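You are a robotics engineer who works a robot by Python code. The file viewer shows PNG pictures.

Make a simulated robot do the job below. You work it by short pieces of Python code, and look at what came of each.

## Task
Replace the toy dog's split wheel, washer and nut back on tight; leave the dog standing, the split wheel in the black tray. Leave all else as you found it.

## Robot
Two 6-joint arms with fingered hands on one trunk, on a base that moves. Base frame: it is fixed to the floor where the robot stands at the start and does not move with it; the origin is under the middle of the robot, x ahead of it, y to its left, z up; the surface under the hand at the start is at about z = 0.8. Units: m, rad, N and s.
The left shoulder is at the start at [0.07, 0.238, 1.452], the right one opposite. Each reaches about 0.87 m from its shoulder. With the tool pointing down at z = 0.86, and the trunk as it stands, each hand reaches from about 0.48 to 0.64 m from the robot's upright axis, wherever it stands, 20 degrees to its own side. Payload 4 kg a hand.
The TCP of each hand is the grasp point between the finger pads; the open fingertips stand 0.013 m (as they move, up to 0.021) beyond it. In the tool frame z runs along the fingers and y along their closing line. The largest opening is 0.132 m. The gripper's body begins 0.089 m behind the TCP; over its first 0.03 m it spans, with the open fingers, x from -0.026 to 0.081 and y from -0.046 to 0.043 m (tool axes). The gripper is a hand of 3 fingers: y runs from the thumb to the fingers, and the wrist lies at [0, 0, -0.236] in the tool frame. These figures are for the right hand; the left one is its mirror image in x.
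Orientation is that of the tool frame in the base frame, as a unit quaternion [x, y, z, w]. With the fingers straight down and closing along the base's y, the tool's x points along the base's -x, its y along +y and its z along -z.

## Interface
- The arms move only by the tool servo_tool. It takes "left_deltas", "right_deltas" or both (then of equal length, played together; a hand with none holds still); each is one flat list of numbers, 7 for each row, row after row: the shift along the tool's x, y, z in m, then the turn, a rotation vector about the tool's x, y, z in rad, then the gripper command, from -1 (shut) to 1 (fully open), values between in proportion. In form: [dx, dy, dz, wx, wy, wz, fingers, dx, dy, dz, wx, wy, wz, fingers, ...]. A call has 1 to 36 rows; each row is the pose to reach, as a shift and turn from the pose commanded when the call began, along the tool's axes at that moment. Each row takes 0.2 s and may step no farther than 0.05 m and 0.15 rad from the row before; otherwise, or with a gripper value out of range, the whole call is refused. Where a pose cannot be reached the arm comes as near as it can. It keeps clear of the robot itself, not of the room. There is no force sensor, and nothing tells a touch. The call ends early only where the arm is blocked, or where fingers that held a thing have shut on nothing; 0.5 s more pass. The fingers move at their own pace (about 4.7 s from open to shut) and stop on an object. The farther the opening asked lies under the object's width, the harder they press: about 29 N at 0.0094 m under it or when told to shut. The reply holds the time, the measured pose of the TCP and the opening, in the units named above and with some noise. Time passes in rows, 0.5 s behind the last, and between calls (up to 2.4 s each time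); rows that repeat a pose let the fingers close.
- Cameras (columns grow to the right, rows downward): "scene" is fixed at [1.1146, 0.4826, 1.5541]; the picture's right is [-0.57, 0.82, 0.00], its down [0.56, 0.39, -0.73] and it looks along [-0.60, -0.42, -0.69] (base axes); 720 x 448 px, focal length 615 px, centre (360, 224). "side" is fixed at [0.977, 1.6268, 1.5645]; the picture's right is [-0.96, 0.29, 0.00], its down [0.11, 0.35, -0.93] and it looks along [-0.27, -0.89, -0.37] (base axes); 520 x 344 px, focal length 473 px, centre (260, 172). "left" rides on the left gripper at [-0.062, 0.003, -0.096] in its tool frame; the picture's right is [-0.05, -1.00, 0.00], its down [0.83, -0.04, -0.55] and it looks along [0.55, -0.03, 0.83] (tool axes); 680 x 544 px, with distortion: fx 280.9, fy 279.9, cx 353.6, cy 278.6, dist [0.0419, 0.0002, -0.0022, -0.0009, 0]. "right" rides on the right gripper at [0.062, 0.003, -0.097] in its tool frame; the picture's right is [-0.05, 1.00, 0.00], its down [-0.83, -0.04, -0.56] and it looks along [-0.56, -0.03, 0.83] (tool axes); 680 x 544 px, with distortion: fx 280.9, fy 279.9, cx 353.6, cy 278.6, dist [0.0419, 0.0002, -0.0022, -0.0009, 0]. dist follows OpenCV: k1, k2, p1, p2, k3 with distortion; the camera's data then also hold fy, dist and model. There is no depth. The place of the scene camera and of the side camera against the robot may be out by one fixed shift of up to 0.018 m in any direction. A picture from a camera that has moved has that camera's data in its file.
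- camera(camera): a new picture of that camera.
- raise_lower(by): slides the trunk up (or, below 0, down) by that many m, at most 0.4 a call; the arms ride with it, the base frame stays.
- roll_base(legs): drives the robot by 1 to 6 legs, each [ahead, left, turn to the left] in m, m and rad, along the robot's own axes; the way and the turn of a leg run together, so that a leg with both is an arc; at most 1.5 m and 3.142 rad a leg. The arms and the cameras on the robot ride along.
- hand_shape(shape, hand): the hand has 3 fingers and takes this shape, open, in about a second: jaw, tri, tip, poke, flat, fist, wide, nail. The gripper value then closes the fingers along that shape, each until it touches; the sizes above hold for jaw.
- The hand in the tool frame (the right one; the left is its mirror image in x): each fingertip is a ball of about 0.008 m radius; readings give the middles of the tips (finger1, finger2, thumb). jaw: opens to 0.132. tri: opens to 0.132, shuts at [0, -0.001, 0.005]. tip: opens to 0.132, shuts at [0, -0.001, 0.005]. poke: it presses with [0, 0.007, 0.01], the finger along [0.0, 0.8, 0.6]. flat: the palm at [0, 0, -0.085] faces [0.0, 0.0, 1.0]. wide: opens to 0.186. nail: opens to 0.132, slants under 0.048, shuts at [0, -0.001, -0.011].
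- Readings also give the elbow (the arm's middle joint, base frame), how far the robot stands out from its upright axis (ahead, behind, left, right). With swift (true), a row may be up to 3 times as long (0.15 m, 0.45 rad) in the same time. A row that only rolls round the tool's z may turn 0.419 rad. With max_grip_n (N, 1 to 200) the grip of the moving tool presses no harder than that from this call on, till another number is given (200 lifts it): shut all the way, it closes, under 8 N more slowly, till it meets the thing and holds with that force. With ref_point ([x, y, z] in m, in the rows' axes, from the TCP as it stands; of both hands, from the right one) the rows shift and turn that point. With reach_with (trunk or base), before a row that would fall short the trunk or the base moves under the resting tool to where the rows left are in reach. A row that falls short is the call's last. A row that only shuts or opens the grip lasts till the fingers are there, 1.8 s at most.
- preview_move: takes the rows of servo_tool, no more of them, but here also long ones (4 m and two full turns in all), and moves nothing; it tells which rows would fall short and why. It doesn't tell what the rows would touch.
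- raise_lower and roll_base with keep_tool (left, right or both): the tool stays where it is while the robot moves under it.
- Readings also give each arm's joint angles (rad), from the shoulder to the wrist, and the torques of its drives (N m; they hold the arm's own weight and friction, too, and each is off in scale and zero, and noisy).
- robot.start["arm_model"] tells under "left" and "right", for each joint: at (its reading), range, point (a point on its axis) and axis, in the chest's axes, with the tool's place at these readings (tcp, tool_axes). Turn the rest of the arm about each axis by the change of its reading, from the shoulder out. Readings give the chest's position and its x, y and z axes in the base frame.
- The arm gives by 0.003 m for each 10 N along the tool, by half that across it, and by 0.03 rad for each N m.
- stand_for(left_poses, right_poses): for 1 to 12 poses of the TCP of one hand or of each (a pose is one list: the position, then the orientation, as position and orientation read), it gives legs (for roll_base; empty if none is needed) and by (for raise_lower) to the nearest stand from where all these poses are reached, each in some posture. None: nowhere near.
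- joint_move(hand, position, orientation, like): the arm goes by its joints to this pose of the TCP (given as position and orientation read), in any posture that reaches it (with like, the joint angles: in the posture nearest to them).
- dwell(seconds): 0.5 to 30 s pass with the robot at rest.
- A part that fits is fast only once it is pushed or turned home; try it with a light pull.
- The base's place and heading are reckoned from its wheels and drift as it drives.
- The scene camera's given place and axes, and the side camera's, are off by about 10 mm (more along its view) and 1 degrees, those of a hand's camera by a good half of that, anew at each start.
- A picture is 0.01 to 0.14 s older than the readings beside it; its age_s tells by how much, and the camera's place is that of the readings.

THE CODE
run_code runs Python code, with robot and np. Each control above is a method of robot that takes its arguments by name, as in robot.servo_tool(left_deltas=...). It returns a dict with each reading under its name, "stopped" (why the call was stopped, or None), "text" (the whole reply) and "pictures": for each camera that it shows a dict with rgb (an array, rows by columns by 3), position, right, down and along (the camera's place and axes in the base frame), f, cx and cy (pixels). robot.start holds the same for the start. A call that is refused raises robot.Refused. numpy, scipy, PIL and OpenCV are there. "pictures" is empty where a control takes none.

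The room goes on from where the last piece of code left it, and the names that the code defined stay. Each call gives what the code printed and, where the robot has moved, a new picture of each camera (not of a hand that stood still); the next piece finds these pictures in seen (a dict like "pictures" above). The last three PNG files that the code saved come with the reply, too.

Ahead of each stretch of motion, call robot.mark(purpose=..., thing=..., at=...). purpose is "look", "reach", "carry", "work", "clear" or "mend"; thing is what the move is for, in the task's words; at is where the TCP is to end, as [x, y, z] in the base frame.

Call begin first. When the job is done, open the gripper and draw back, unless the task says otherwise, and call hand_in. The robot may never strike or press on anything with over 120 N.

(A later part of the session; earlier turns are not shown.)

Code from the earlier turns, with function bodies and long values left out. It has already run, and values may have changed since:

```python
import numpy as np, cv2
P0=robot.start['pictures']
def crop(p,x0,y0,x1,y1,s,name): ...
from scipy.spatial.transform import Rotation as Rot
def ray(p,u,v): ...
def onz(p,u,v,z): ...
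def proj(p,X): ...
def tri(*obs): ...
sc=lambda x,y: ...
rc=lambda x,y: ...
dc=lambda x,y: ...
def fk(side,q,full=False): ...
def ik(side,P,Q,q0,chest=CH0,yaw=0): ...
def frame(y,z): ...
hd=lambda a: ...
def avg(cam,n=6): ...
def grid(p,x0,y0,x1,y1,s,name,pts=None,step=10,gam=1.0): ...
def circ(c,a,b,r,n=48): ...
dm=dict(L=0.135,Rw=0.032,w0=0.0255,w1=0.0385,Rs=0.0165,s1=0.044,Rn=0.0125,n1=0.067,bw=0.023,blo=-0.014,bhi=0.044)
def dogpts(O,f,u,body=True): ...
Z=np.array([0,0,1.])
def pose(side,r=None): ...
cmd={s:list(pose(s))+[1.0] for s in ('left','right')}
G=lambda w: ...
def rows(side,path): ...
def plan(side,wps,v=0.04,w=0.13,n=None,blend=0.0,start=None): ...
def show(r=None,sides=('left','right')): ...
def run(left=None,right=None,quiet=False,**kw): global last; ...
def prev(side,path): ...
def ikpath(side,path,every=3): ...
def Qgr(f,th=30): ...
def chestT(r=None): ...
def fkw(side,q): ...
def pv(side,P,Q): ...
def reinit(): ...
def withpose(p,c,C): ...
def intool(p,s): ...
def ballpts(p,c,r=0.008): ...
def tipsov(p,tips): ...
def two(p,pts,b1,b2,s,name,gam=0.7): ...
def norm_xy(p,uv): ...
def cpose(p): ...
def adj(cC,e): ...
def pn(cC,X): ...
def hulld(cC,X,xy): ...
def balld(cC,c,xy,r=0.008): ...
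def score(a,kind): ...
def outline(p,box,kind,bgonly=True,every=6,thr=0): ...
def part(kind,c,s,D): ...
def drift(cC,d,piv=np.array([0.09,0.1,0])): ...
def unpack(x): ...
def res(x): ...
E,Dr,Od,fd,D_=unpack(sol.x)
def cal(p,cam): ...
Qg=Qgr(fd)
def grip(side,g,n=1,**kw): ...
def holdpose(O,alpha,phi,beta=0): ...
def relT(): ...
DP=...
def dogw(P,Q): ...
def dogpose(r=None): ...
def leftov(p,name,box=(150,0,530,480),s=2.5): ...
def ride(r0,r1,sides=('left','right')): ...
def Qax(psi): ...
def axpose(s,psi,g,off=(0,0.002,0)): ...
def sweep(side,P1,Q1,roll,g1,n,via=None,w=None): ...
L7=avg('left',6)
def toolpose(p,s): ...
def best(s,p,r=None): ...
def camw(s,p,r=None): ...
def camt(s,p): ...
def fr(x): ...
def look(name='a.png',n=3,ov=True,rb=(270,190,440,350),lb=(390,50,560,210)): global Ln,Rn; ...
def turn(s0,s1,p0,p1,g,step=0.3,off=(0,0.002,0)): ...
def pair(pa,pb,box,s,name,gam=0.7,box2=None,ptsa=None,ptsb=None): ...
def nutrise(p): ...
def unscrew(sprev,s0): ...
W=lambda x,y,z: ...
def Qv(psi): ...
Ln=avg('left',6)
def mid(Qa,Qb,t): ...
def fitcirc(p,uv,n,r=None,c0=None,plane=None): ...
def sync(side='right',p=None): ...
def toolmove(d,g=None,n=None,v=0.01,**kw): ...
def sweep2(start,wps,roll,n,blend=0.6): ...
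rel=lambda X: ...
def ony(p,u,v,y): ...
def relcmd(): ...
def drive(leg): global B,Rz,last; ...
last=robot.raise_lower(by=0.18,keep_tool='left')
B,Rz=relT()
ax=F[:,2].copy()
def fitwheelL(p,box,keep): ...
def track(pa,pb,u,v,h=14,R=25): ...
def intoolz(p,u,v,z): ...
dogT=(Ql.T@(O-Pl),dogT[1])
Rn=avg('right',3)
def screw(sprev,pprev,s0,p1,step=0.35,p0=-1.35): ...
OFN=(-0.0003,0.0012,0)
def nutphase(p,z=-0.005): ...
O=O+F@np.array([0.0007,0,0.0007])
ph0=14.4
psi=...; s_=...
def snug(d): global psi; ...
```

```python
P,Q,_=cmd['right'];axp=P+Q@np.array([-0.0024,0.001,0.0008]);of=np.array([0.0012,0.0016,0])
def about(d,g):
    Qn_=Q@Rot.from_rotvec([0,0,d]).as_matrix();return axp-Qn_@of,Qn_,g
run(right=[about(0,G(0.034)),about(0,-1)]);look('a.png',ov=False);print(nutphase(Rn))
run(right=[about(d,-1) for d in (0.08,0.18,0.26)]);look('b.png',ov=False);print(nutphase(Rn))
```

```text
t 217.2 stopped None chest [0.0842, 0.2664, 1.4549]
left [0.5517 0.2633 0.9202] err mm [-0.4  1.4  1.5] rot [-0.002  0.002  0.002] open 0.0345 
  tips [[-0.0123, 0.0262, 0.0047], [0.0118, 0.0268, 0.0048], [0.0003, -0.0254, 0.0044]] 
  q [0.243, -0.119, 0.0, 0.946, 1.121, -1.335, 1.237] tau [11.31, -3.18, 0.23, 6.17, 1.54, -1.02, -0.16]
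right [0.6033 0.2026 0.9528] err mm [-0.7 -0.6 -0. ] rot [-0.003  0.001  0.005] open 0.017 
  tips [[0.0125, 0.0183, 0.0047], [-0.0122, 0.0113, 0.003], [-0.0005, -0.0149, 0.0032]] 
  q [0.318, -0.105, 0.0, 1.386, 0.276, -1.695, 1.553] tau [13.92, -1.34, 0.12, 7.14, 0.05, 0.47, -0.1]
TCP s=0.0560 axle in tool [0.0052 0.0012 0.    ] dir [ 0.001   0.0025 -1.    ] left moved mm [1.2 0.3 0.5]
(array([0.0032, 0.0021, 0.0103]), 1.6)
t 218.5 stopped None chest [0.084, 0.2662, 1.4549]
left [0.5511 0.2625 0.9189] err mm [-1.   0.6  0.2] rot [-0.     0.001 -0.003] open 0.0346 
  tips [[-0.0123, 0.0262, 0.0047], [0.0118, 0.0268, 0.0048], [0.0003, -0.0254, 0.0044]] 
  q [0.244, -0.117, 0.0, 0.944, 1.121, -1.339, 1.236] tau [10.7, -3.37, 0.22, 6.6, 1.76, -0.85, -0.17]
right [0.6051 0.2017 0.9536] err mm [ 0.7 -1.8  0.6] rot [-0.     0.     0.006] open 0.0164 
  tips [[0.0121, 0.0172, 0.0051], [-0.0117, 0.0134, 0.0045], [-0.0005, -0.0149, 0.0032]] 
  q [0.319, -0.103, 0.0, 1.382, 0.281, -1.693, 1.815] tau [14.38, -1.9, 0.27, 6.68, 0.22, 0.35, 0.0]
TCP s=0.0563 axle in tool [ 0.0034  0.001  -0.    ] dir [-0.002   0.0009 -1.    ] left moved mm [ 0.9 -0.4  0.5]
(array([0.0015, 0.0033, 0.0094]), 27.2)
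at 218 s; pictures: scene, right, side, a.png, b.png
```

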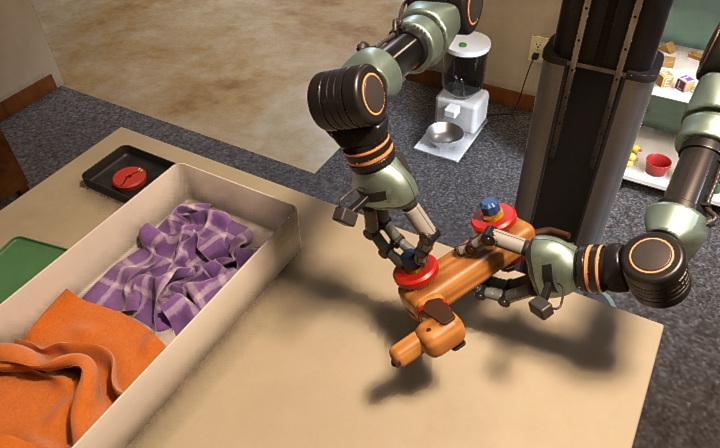

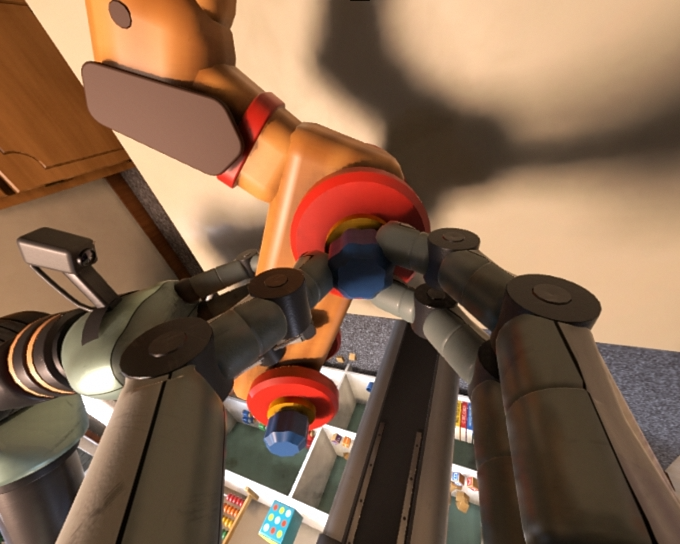

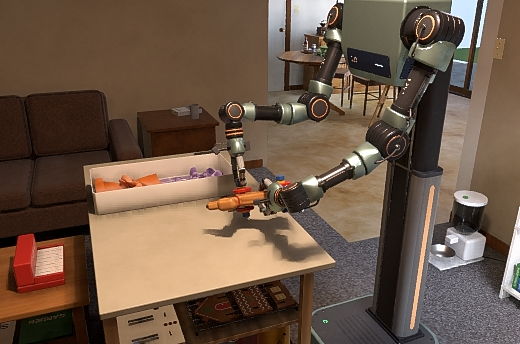

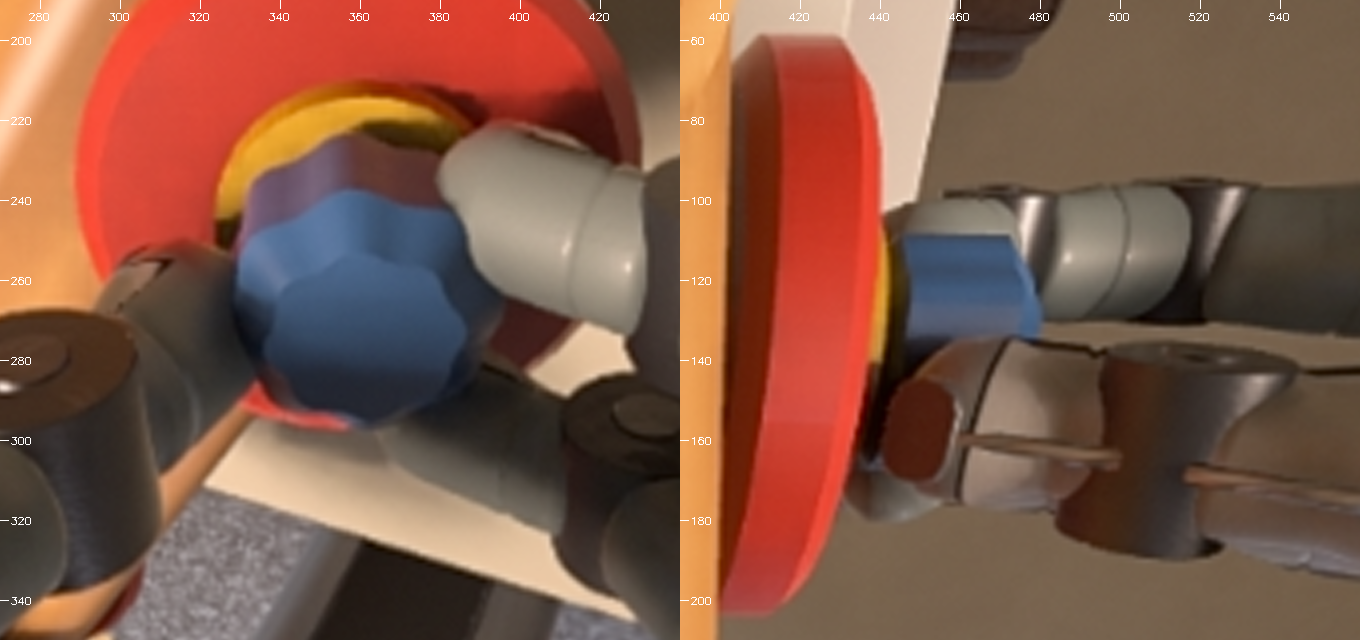

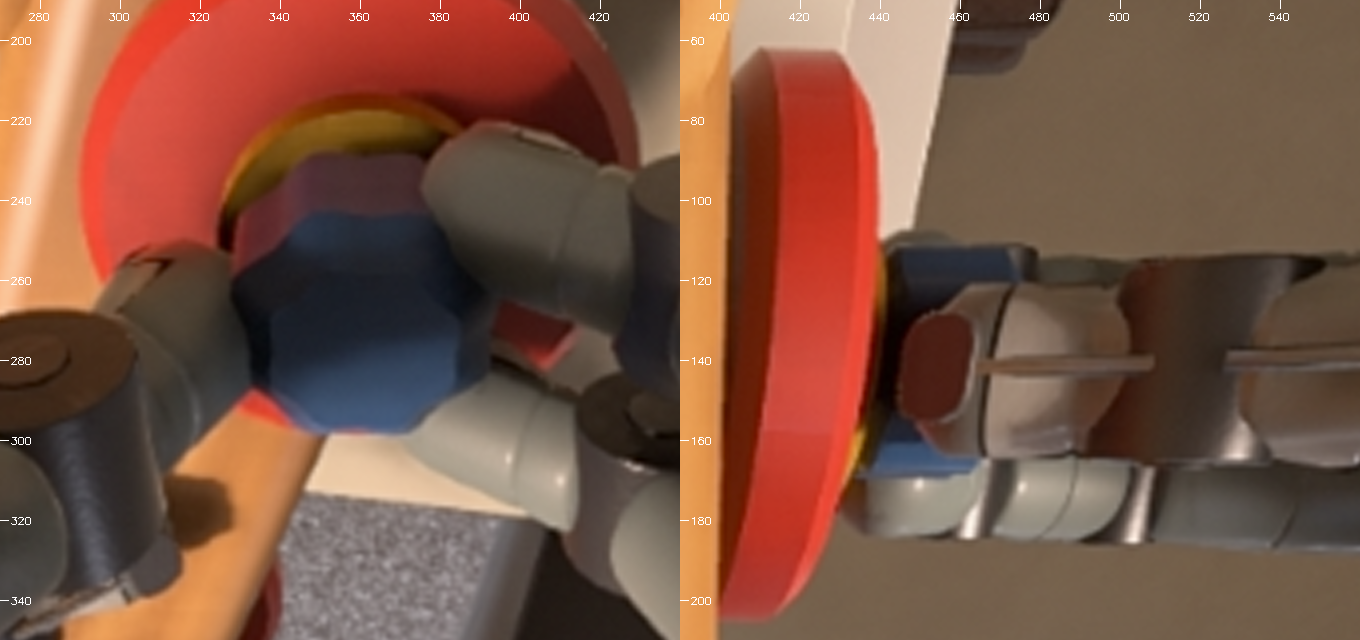

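```python
run(right=[about(d,-1) for d in (0.38,0.50)]);look('b.png',ov=False);print(nutphase(Rn))
```

```text
t 219.4 stopped None chest [0.0842, 0.2664, 1.4549]
left [0.5506 0.2645 0.9206] err mm [-1.5  2.6  1.9] rot [-0.002  0.003 -0.004] open 0.0346 
  tips [[-0.0123, 0.0262, 0.0047], [0.0118, 0.0268, 0.0048], [-0.0001, -0.0241, 0.0039]] 
  q [0.246, -0.115, 0.0, 0.942, 1.124, -1.34, 1.236] tau [11.1, -4.7, 0.25, 5.93, 1.69, -1.01, -0.19]
right [0.6051 0.201  0.9539] err mm [ 0.2 -2.7  0.9] rot [-0.001 -0.005  0.005] open 0.0169 
  tips [[0.0119, 0.0164, 0.0049], [-0.0118, 0.0153, 0.0045], [0.0006, -0.0143, 0.0031]] 
  q [0.319, -0.103, 0.0, 1.384, 0.276, -1.691, 2.051] tau [14.2, -3.02, 0.21, 7.31, 0.68, 0.79, 0.29]
TCP s=0.0573 axle in tool [ 0.0028 -0.0018  0.    ] dir [ 0.004  -0.0009 -1.    ] left moved mm [ 0.8  0.9 -0.1]
(array([0.0004, 0.0035, 0.0093]), 16.9)
at 219 s; pictures: scene, right, side, b.png
```

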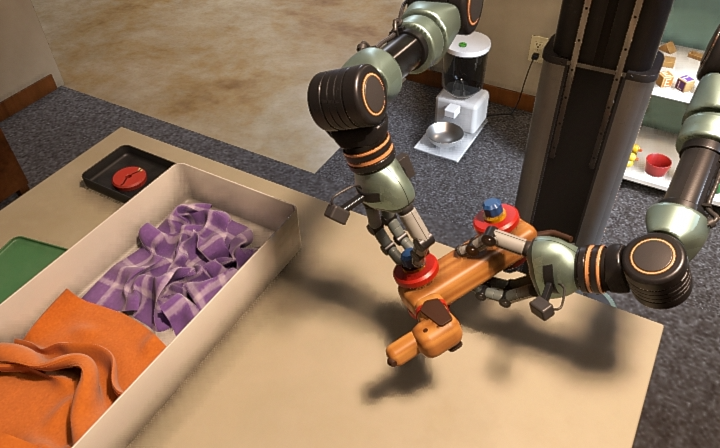

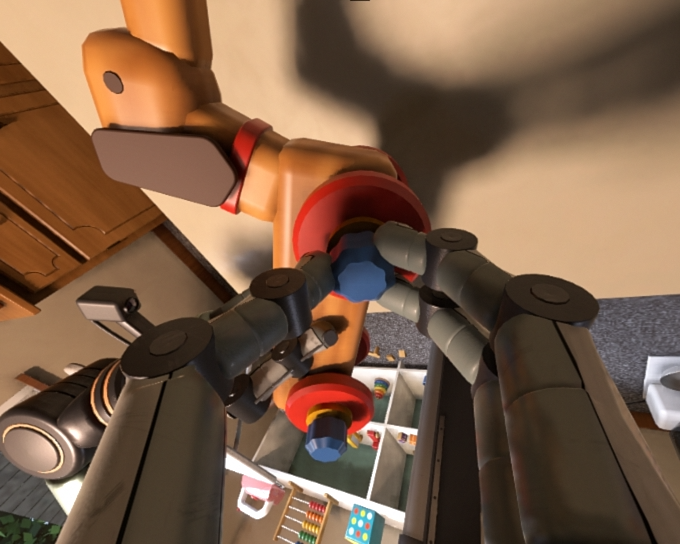

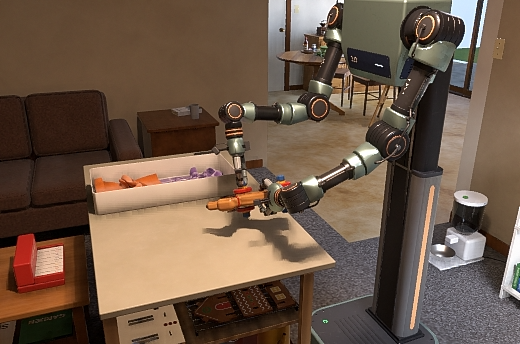

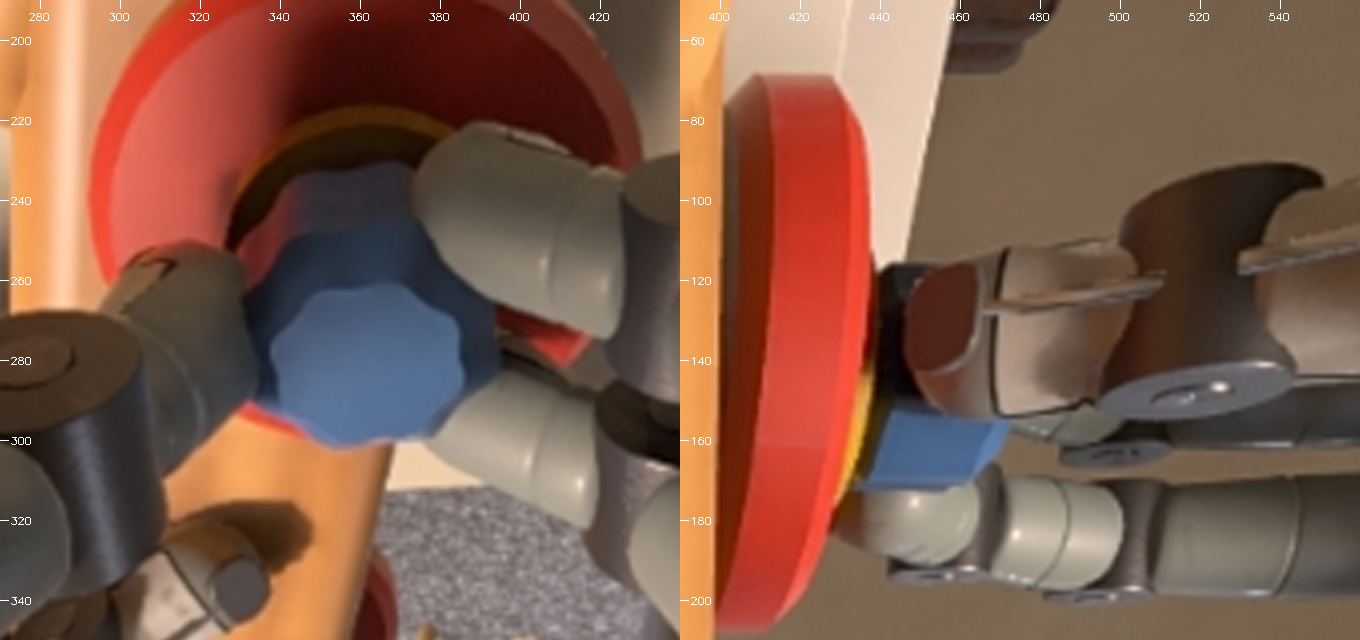

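```python
Ppark=W(0.56,-0.235,1.03)
robot.mark(purpose='clear',thing='nut',at=list(Ppark))
P,Q,_=cmd['right'];p1=[(P,Q,G(0.04))]
pr=p1+plan('right',[(P+0.045*ax,None,G(0.05)),(Ppark,None,G(0.075))],v=0.03,blend=0.7,start=p1[-1]);prev('right',pr)
run(right=pr)
Ln=avg('left',6);Rn=avg('right',4);Sn=avg('scene',4);print(nutrise(L7),nutrise(Ln));pair(L7,Ln,(400,85,500,190),7,'a.png');leftov(Ln,'b.png');grid(Sn,380,190,530,310,8,'c.png')
```

```text
every row is in reach
right fingertips at the last pose, as now bent (base frame): [[0.667, 0.06, 1.018], [0.644, 0.067, 1.022], [0.665, 0.09, 1.032]]
t 222.8 stopped None chest [0.0846, 0.2656, 1.4549]
left [0.5499 0.264  0.9192] err mm [-2.2  2.1  0.5] rot [-0.     0.001 -0.003] open 0.0345 
  tips [[-0.0123, 0.0262, 0.0047], [0.0118, 0.0268, 0.0048], [0.0001, -0.0249, 0.0047]] 
  q [0.241, -0.117, 0.0, 0.948, 1.122, -1.337, 1.236] tau [12.63, -4.06, 0.19, 7.04, 1.96, -0.6, -0.13]
right [0.6589 0.0767 1.0309] err mm [-2.1  0.2  0.9] rot [-0.001 -0.002 -0.002] open 0.0747 
  tips [[0.0113, 0.0446, 0.0048], [-0.0123, 0.0448, 0.0051], [-0.0005, -0.0473, 0.0047]] 
  q [0.501, 0.211, 0.0, 1.344, 0.585, -1.852, 2.053] tau [14.85, 2.91, 0.3, 6.09, 0.19, 0.04, -0.1]
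[484.3 444.5] [481.2 441. ]
at 223 s; pictures: scene, right, side, a.png, b.png, c.png
```

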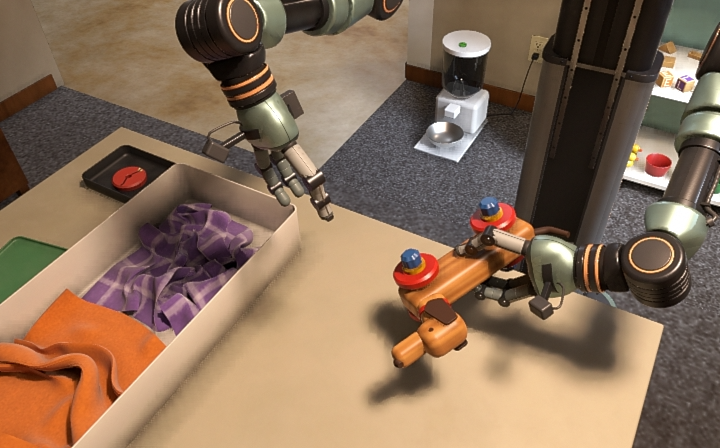

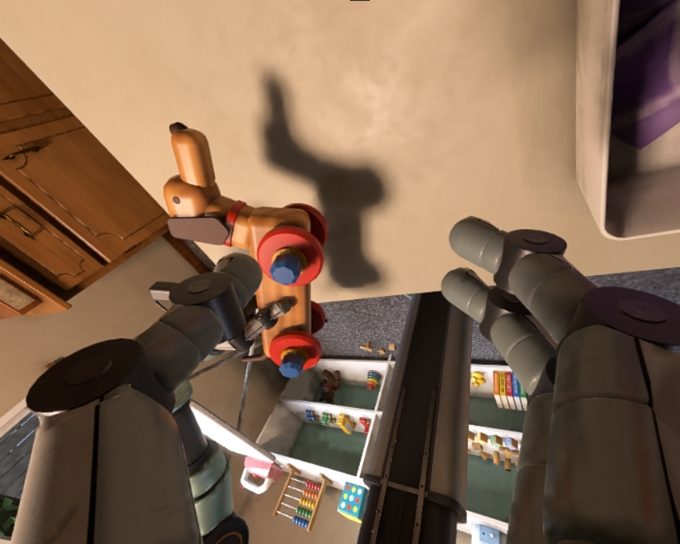

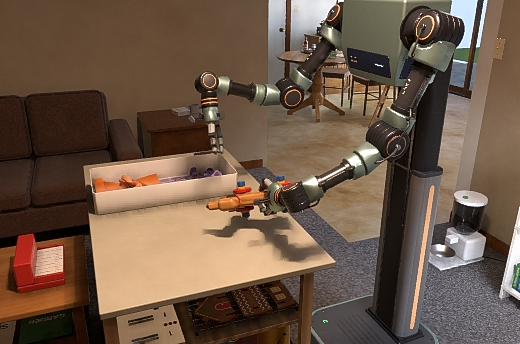

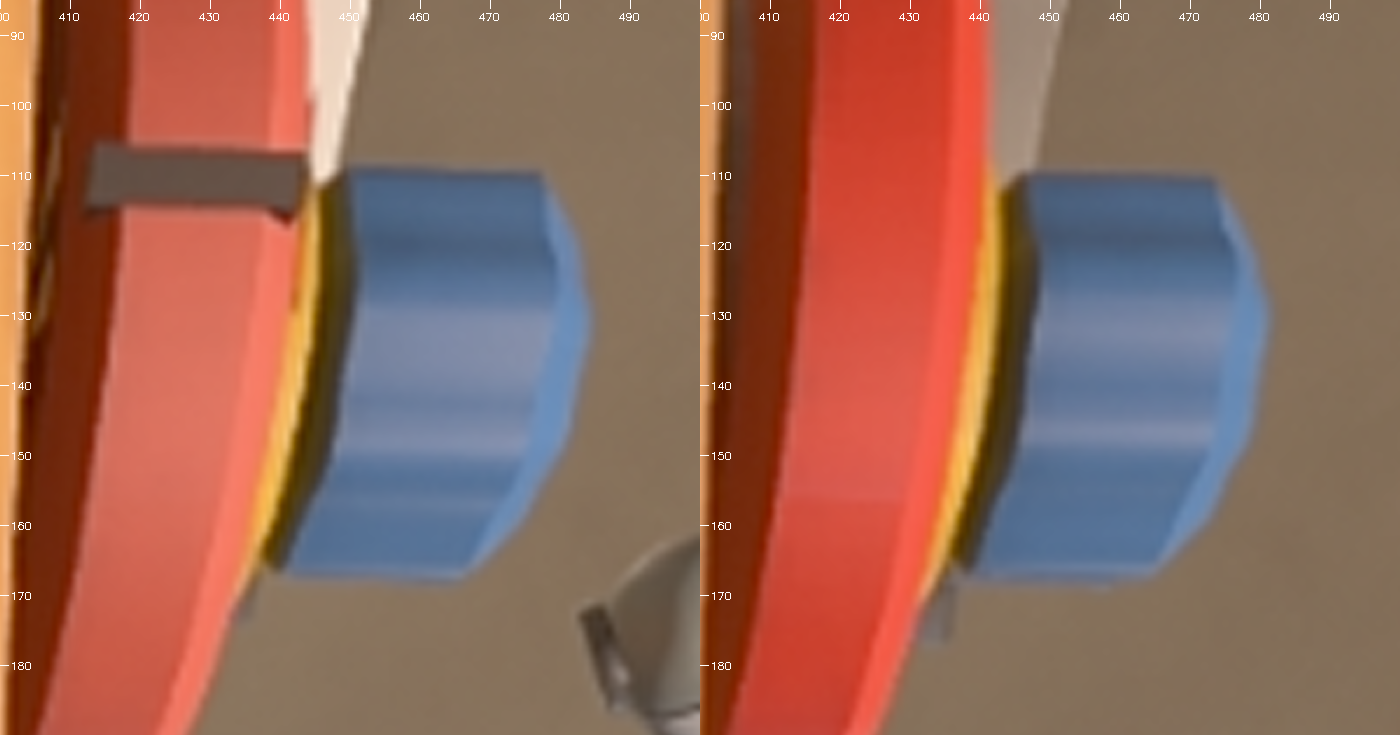

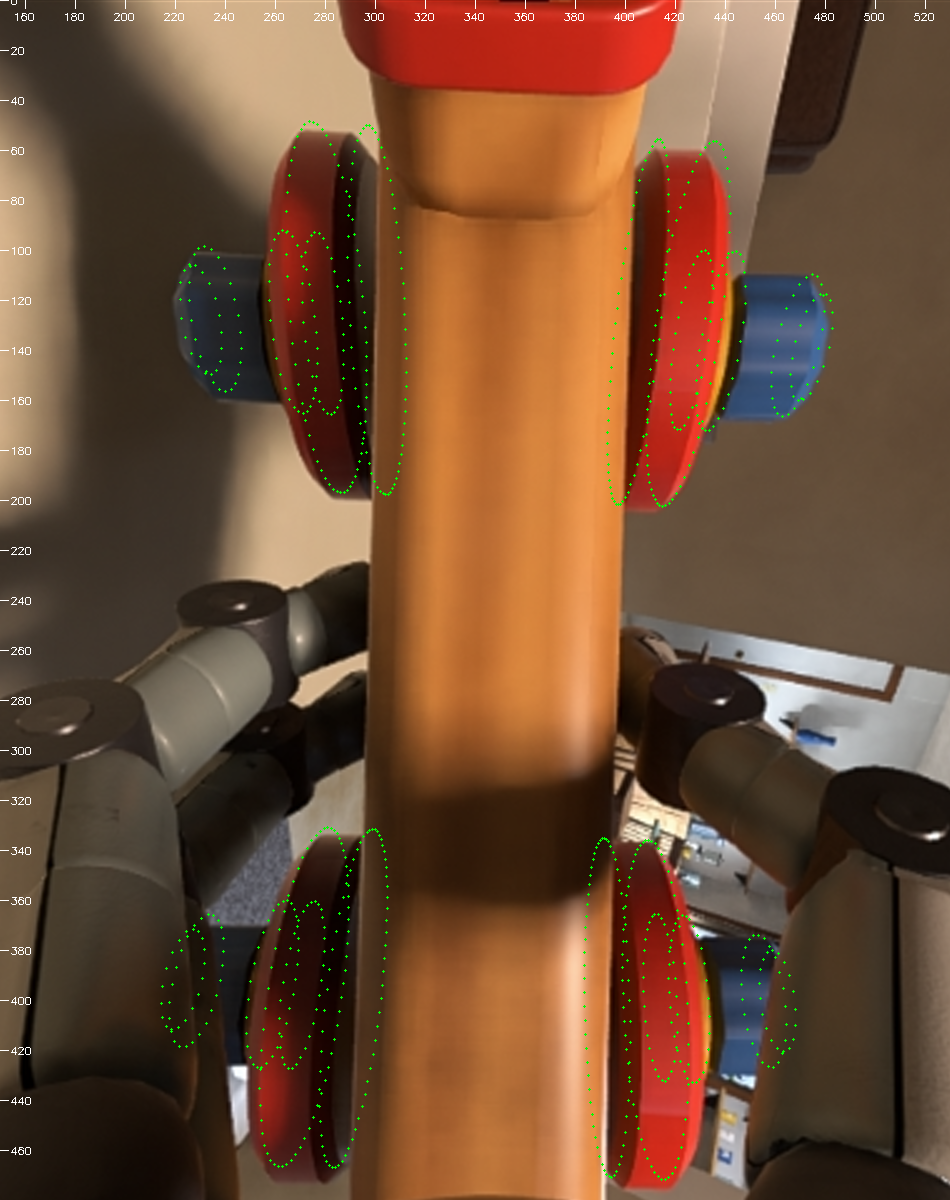

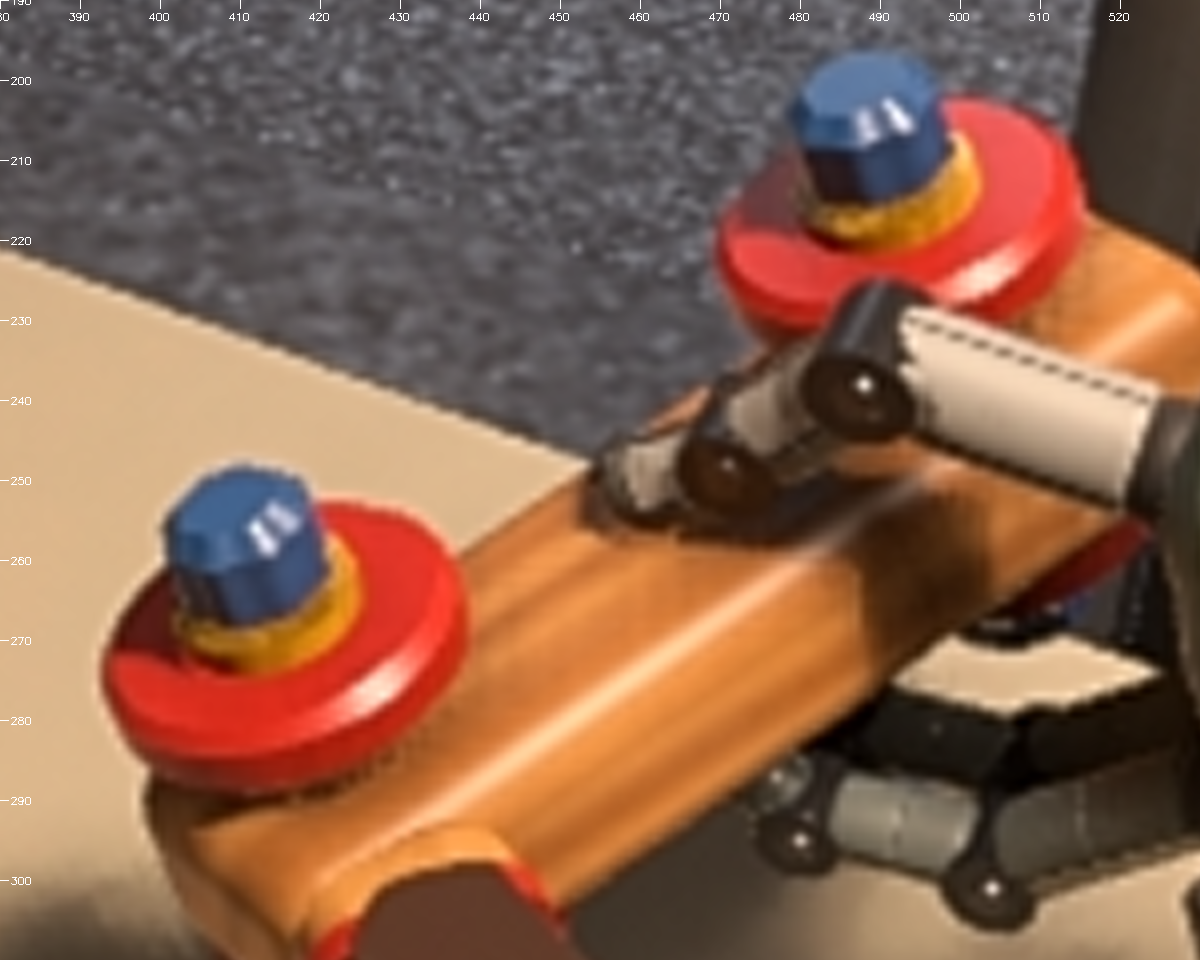

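```python
from PIL import Image
ps={c:robot.camera(camera=c)['pictures'][c] for c in ['scene','side','left']}
Image.fromarray(np.vstack([P0['scene']['rgb'],ps['scene']['rgb']]).astype('uint8')).resize((1080,1344)).save('a.png')
Image.fromarray(ps['side']['rgb'].astype('uint8')).resize((1040,688)).save('b.png')
leftov(ps['left'],'c.png')
print(dm, DP.shape, DP.min(0), DP.max(0))
```

```text
{'L': 0.1353033479633527, 'Rw': 0.031741642792429116, 'w0': 0.023444474779372747, 'w1': 0.037201658031870206, 'Rs': 0.016, 's1': 0.043201658031870205, 'Rn': 0.012650386924030171, 'n1': np.float64(0.061939557802495826), 'bw': 0.02, 'blo': -0.016, 'bhi': 0.04} (1189, 3) [-0.195  -0.0317 -0.0623] [0.1    0.105  0.0623]
at 223 s; pictures: a.png, b.png, c.png
```

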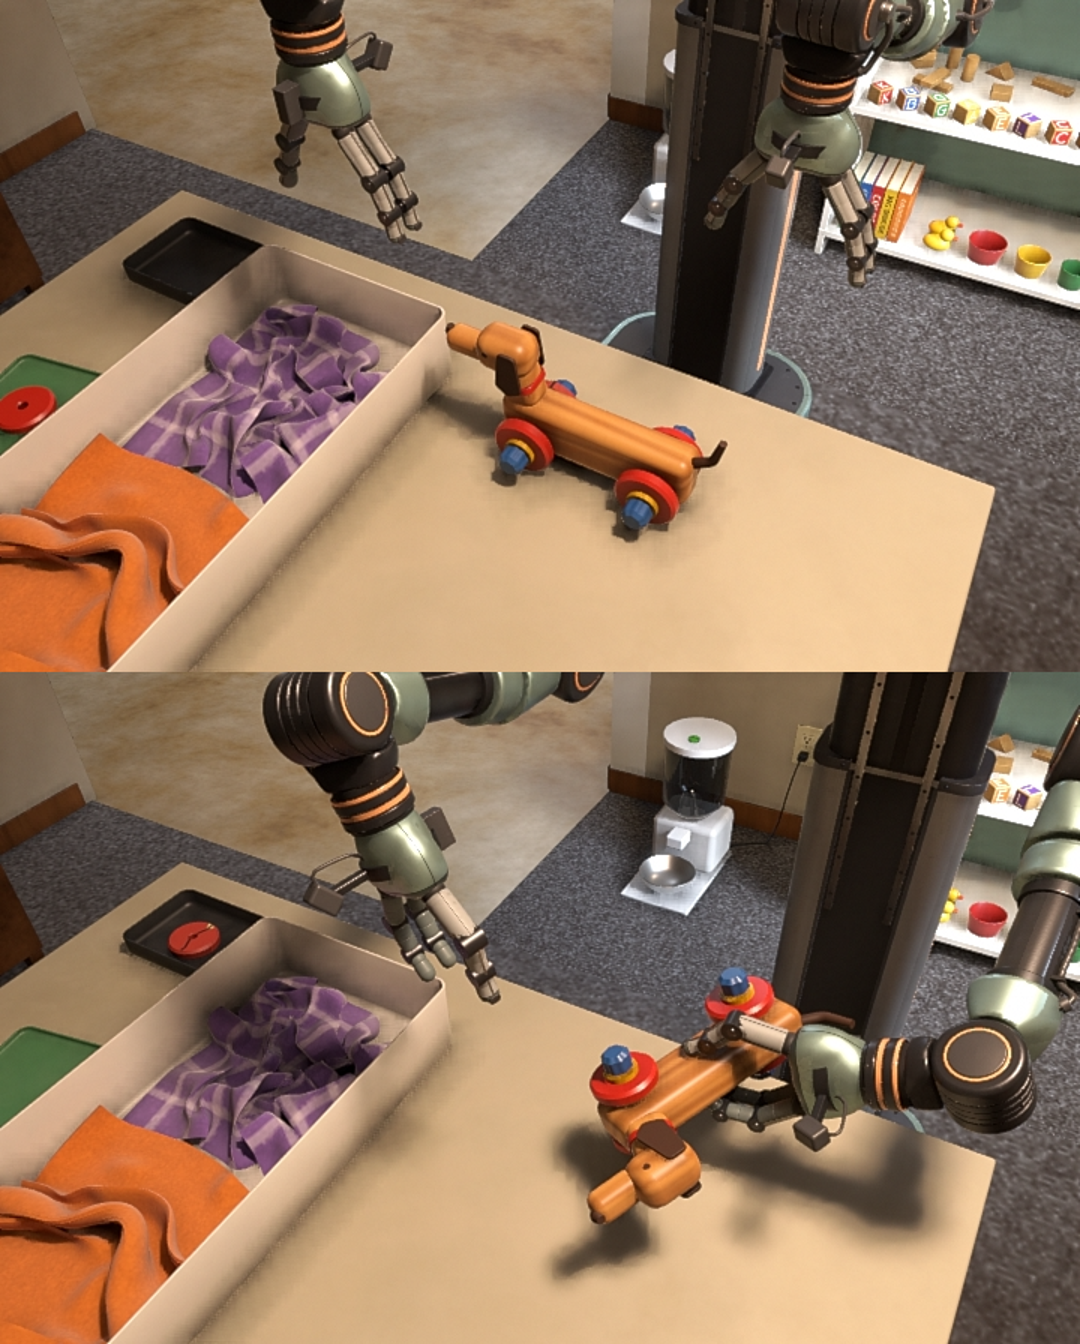

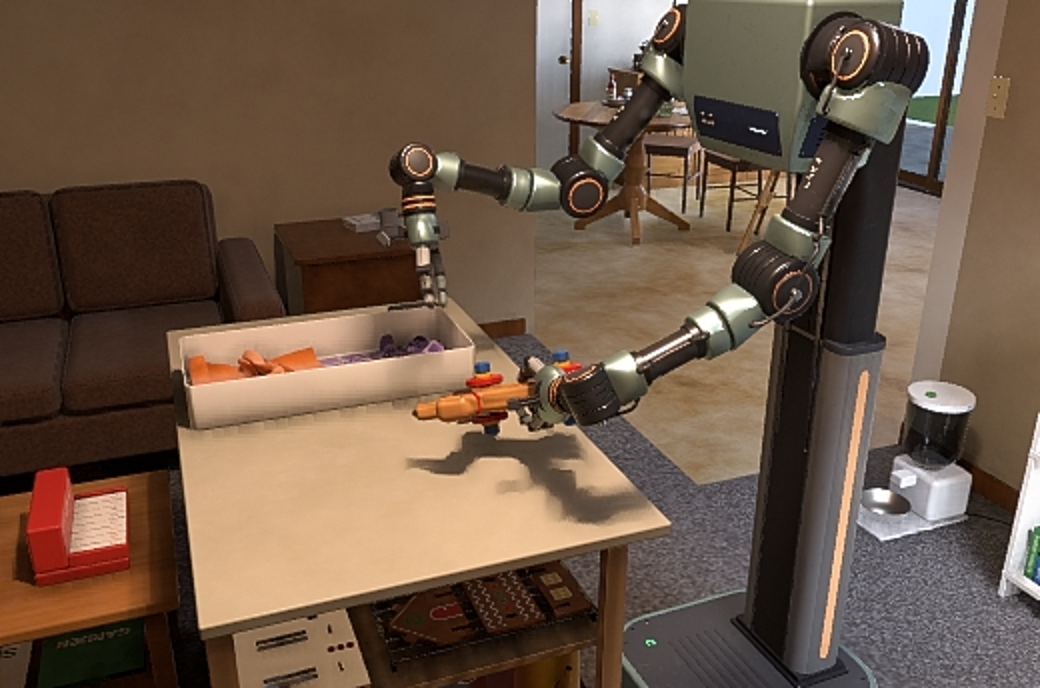

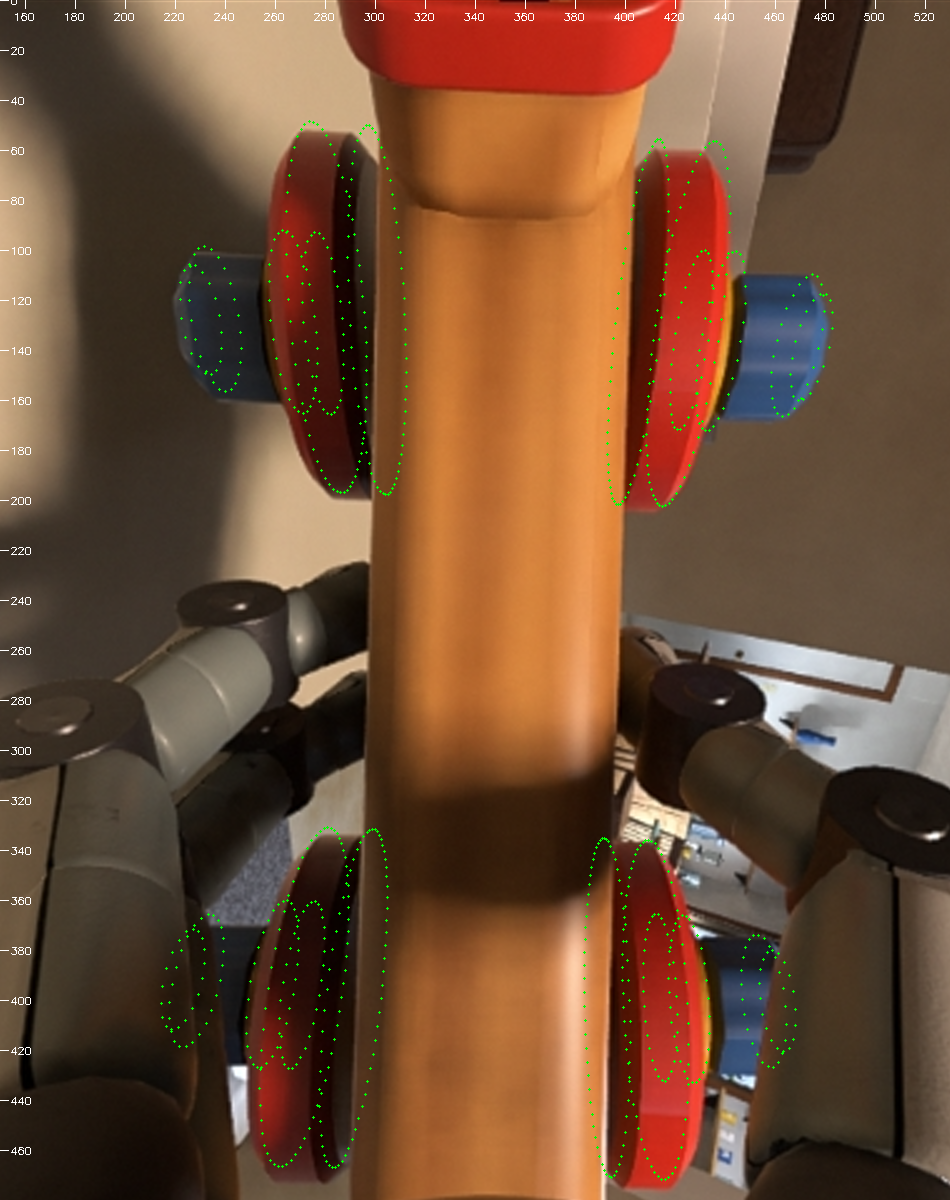

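```python
Fd=np.c_[fd,Z,np.cross(fd,Z)]
Qp=Fd@dogT[1].T;Pp=Od-Qp@dogT[0]
print(Pp,Qp,np.degrees(Rot.from_matrix(Qg.T@Qp).as_rotvec()))
leg=np.array([0,-0.18,0])
Pu=Pp-Rz@leg+0.05*Z
print(Pu,rel(Pu))
pth=plan('left',[(Pu+0.025*Z,mid(cmd['left'][1],Qp,0.6),None),(Pu,Qp,None)],v=0.022,w=0.12,blend=1.2)
pth=plan('left',[(cmd['left'][0]*0.5+Pu*0.5+0.012*Z,mid(cmd['left'][1],Qp,0.5),None),(Pu,Qp,None)],v=0.022,w=0.12,blend=1.2)
print(len(pth))
for P,Q,g in pth:
    D=dogw(P,Q);print(P,D[:,2].min().round(3),D[:,2].max().round(3),np.linalg.norm(D-cmd['right'][0],axis=1).min().round(3), rel(D).min(0))
ikpath('left',pth,2);prev('left',pth)
O_,F_=dogpose()
grid(ps['scene'],370,170,600,400,4,'a.png',proj(cal(ps['scene'],'scene'),dogpts(O_,F_[:,0],F_[:,1],False)),step=20)
grid(P0['scene'],280,180,510,380,4,'b.png',proj(cal(P0['scene'],'scene'),dogpts(Od,fd,Z,False)),step=20)
```

```text
[0.5882 0.1796 0.8489] [[-0.0564  0.9971  0.0519]
 [ 0.8402  0.0755 -0.5371]
 [-0.5394  0.0133 -0.8419]] [-0.4966 -2.6482  0.651 ]
[0.5727 0.3589 0.8989] [0.4964 0.054  0.8989]
16
[0.5528 0.2651 0.9188] 0.839 0.985 0.145 [ 0.3716 -0.1283  0.8395]
[0.5542 0.2716 0.9191] 0.843 0.98 0.147 [ 0.3716 -0.1254  0.843 ]
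[0.5556 0.2781 0.9194] 0.847 0.982 0.151 [ 0.3726 -0.1222  0.8468]
[0.5569 0.2845 0.9197] 0.851 0.99 0.155 [ 0.3746 -0.1188  0.8507]
[0.5583 0.291  0.92  ] 0.854 0.997 0.151 [ 0.3776 -0.1151  0.854 ]
[0.5597 0.2975 0.9202] 0.854 1.005 0.141 [ 0.3817 -0.1187  0.8541]
[0.561  0.3039 0.9204] 0.855 1.012 0.132 [ 0.3868 -0.1225  0.8548]
[0.5624 0.3104 0.9197] 0.855 1.017 0.125 [ 0.3897 -0.1256  0.8546]
[0.5638 0.3169 0.9178] 0.852 1.019 0.12 [ 0.393  -0.1279  0.8522]
[0.5651 0.3233 0.915 ] 0.85 1.018 0.118 [ 0.3972 -0.1292  0.8498]
[0.5665 0.3298 0.912 ] 0.848 1.016 0.115 [ 0.4023 -0.1296  0.8481]
[0.5679 0.3363 0.9091] 0.847 1.012 0.117 [ 0.4083 -0.1288  0.8473]
[0.5692 0.3427 0.9062] 0.847 1.007 0.122 [ 0.4151 -0.1268  0.8474]
[0.5706 0.3492 0.9033] 0.848 1.0 0.127 [ 0.4226 -0.1236  0.8482]
[0.572  0.3557 0.9004] 0.85 0.992 0.135 [ 0.4308 -0.1192  0.8497]
[0.5727 0.3589 0.8989] 0.851 0.988 0.14 [ 0.4343 -0.1166  0.8508]
0 [0.5528 0.2651 0.9188] [ 0.27 -0.11  0.    0.93  1.1  -1.35  1.2 ] 0.0
2 [0.5556 0.2781 0.9194] [ 0.31 -0.1   0.    0.93  1.02 -1.41  1.04] 0.0
4 [0.5583 0.291  0.92  ] [ 0.33 -0.1   0.    0.95  0.93 -1.45  0.89] 0.0
6 [0.561  0.3039 0.9204] [ 0.35 -0.1   0.    0.99  0.84 -1.49  0.74] 0.0
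8 [0.5638 0.3169 0.9178] [ 0.35 -0.1   0.    1.03  0.74 -1.52  0.57] 0.0
10 [0.5665 0.3298 0.912 ] [ 0.34 -0.11  0.    1.08  0.64 -1.52  0.39] 0.0
12 [0.5692 0.3427 0.9062] [ 0.32 -0.12  0.    1.13  0.55 -1.51  0.21] 0.0
14 [0.572  0.3557 0.9004] [ 0.28 -0.13  0.    1.19  0.47 -1.48  0.02] 0.0
15 [0.5727 0.3589 0.8989] [ 0.27 -0.13  0.    1.21  0.45 -1.47 -0.02] 0.0
every row is in reach
left fingertips at the last pose, as now bent (base frame): [[0.599, 0.349, 0.901], [0.598, 0.369, 0.888], [0.548, 0.356, 0.895]]
at 223 s; pictures: scene, side, a.png, b.png
```

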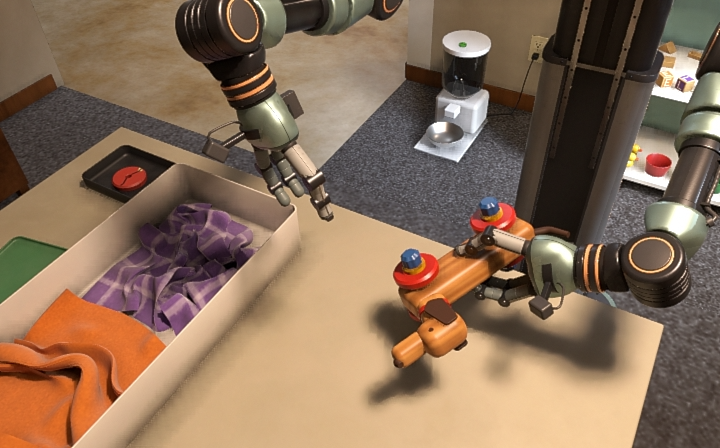

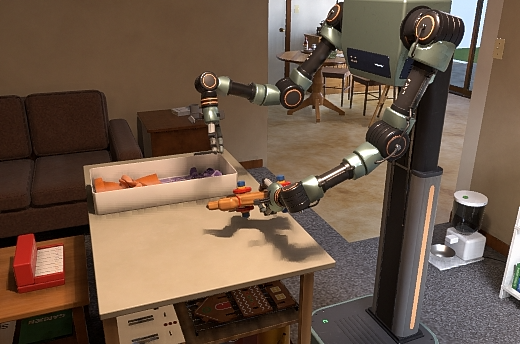

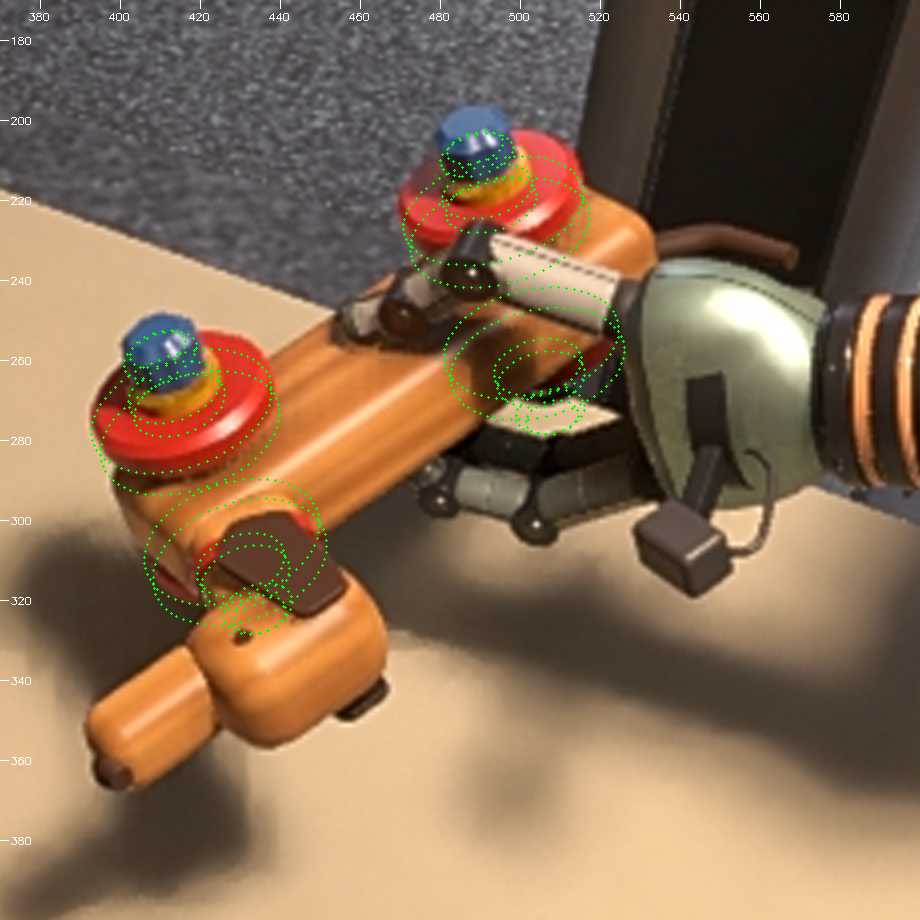

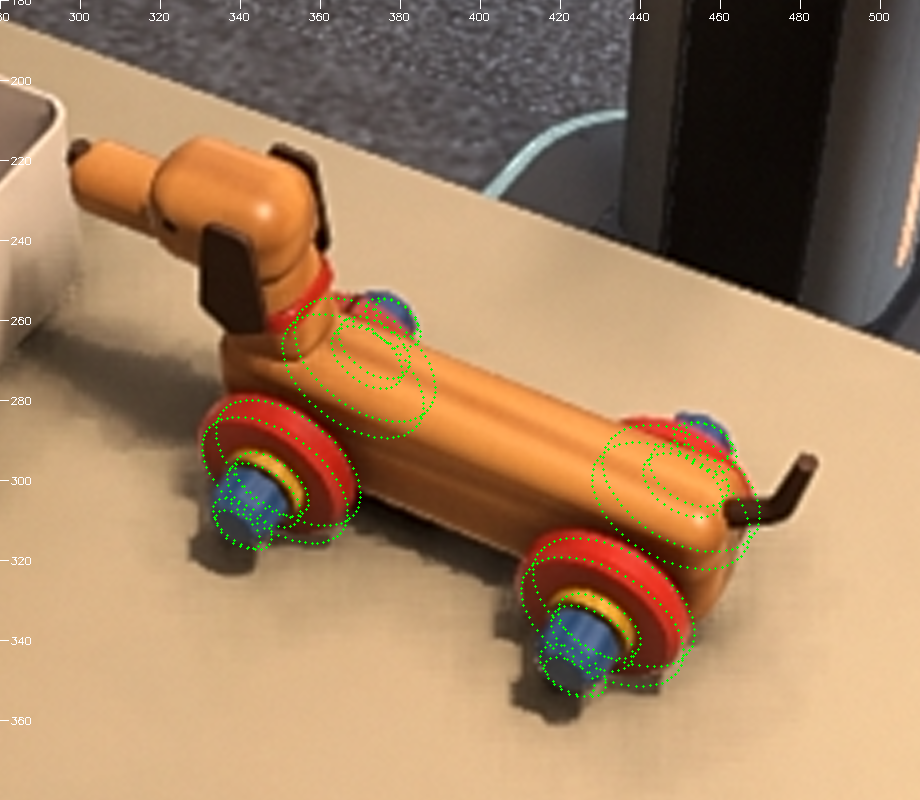

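```python
robot.mark(purpose='carry',thing='toy dog',at=[float(x) for x in Pp])
ok=run(left=pth)
pl=avg('left',3);leftov(pl,'c.png')
pS=avg('scene',3);O_,F_=dogpose();print(O_,F_)
grid(pS,370,190,640,430,3.5,'a.png',proj(cal(pS,'scene'),dogpts(O_,F_[:,0],F_[:,1],False)),step=20)
```

```text
t 227.1 stopped None chest [0.0846, 0.2659, 1.4549]
left [0.5733 0.3604 0.899 ] err mm [0.6 1.5 0.1] rot [-0.003 -0.001  0.001] open 0.0347 
  tips [[-0.0123, 0.0262, 0.0047], [0.0118, 0.0268, 0.0048], [0.0001, -0.0249, 0.0047]] 
  q [0.267, -0.127, 0.0, 1.211, 0.454, -1.463, -0.03] tau [13.69, -3.1, 0.22, 7.66, 1.5, -0.08, -0.02]
right [0.6589 0.0769 1.0311] err mm [-2.1  0.4  1.1] rot [-0.001 -0.002 -0.002] open 0.0747 
  tips [[0.0113, 0.0446, 0.0048], [-0.0123, 0.0448, 0.0051], [-0.0005, -0.0473, 0.0047]] 
  q [0.501, 0.211, 0.0, 1.344, 0.585, -1.852, 2.053] tau [15.08, 3.38, 0.07, 5.97, 0.27, -0.03, -0.14]
[0.5797 0.2902 0.8829] [[ 0.0816 -0.0013 -0.9967]
 [-0.9967  0.0034 -0.0816]
 [ 0.0035  1.     -0.001 ]]
at 227 s; pictures: scene, left, side, c.png, a.png
```

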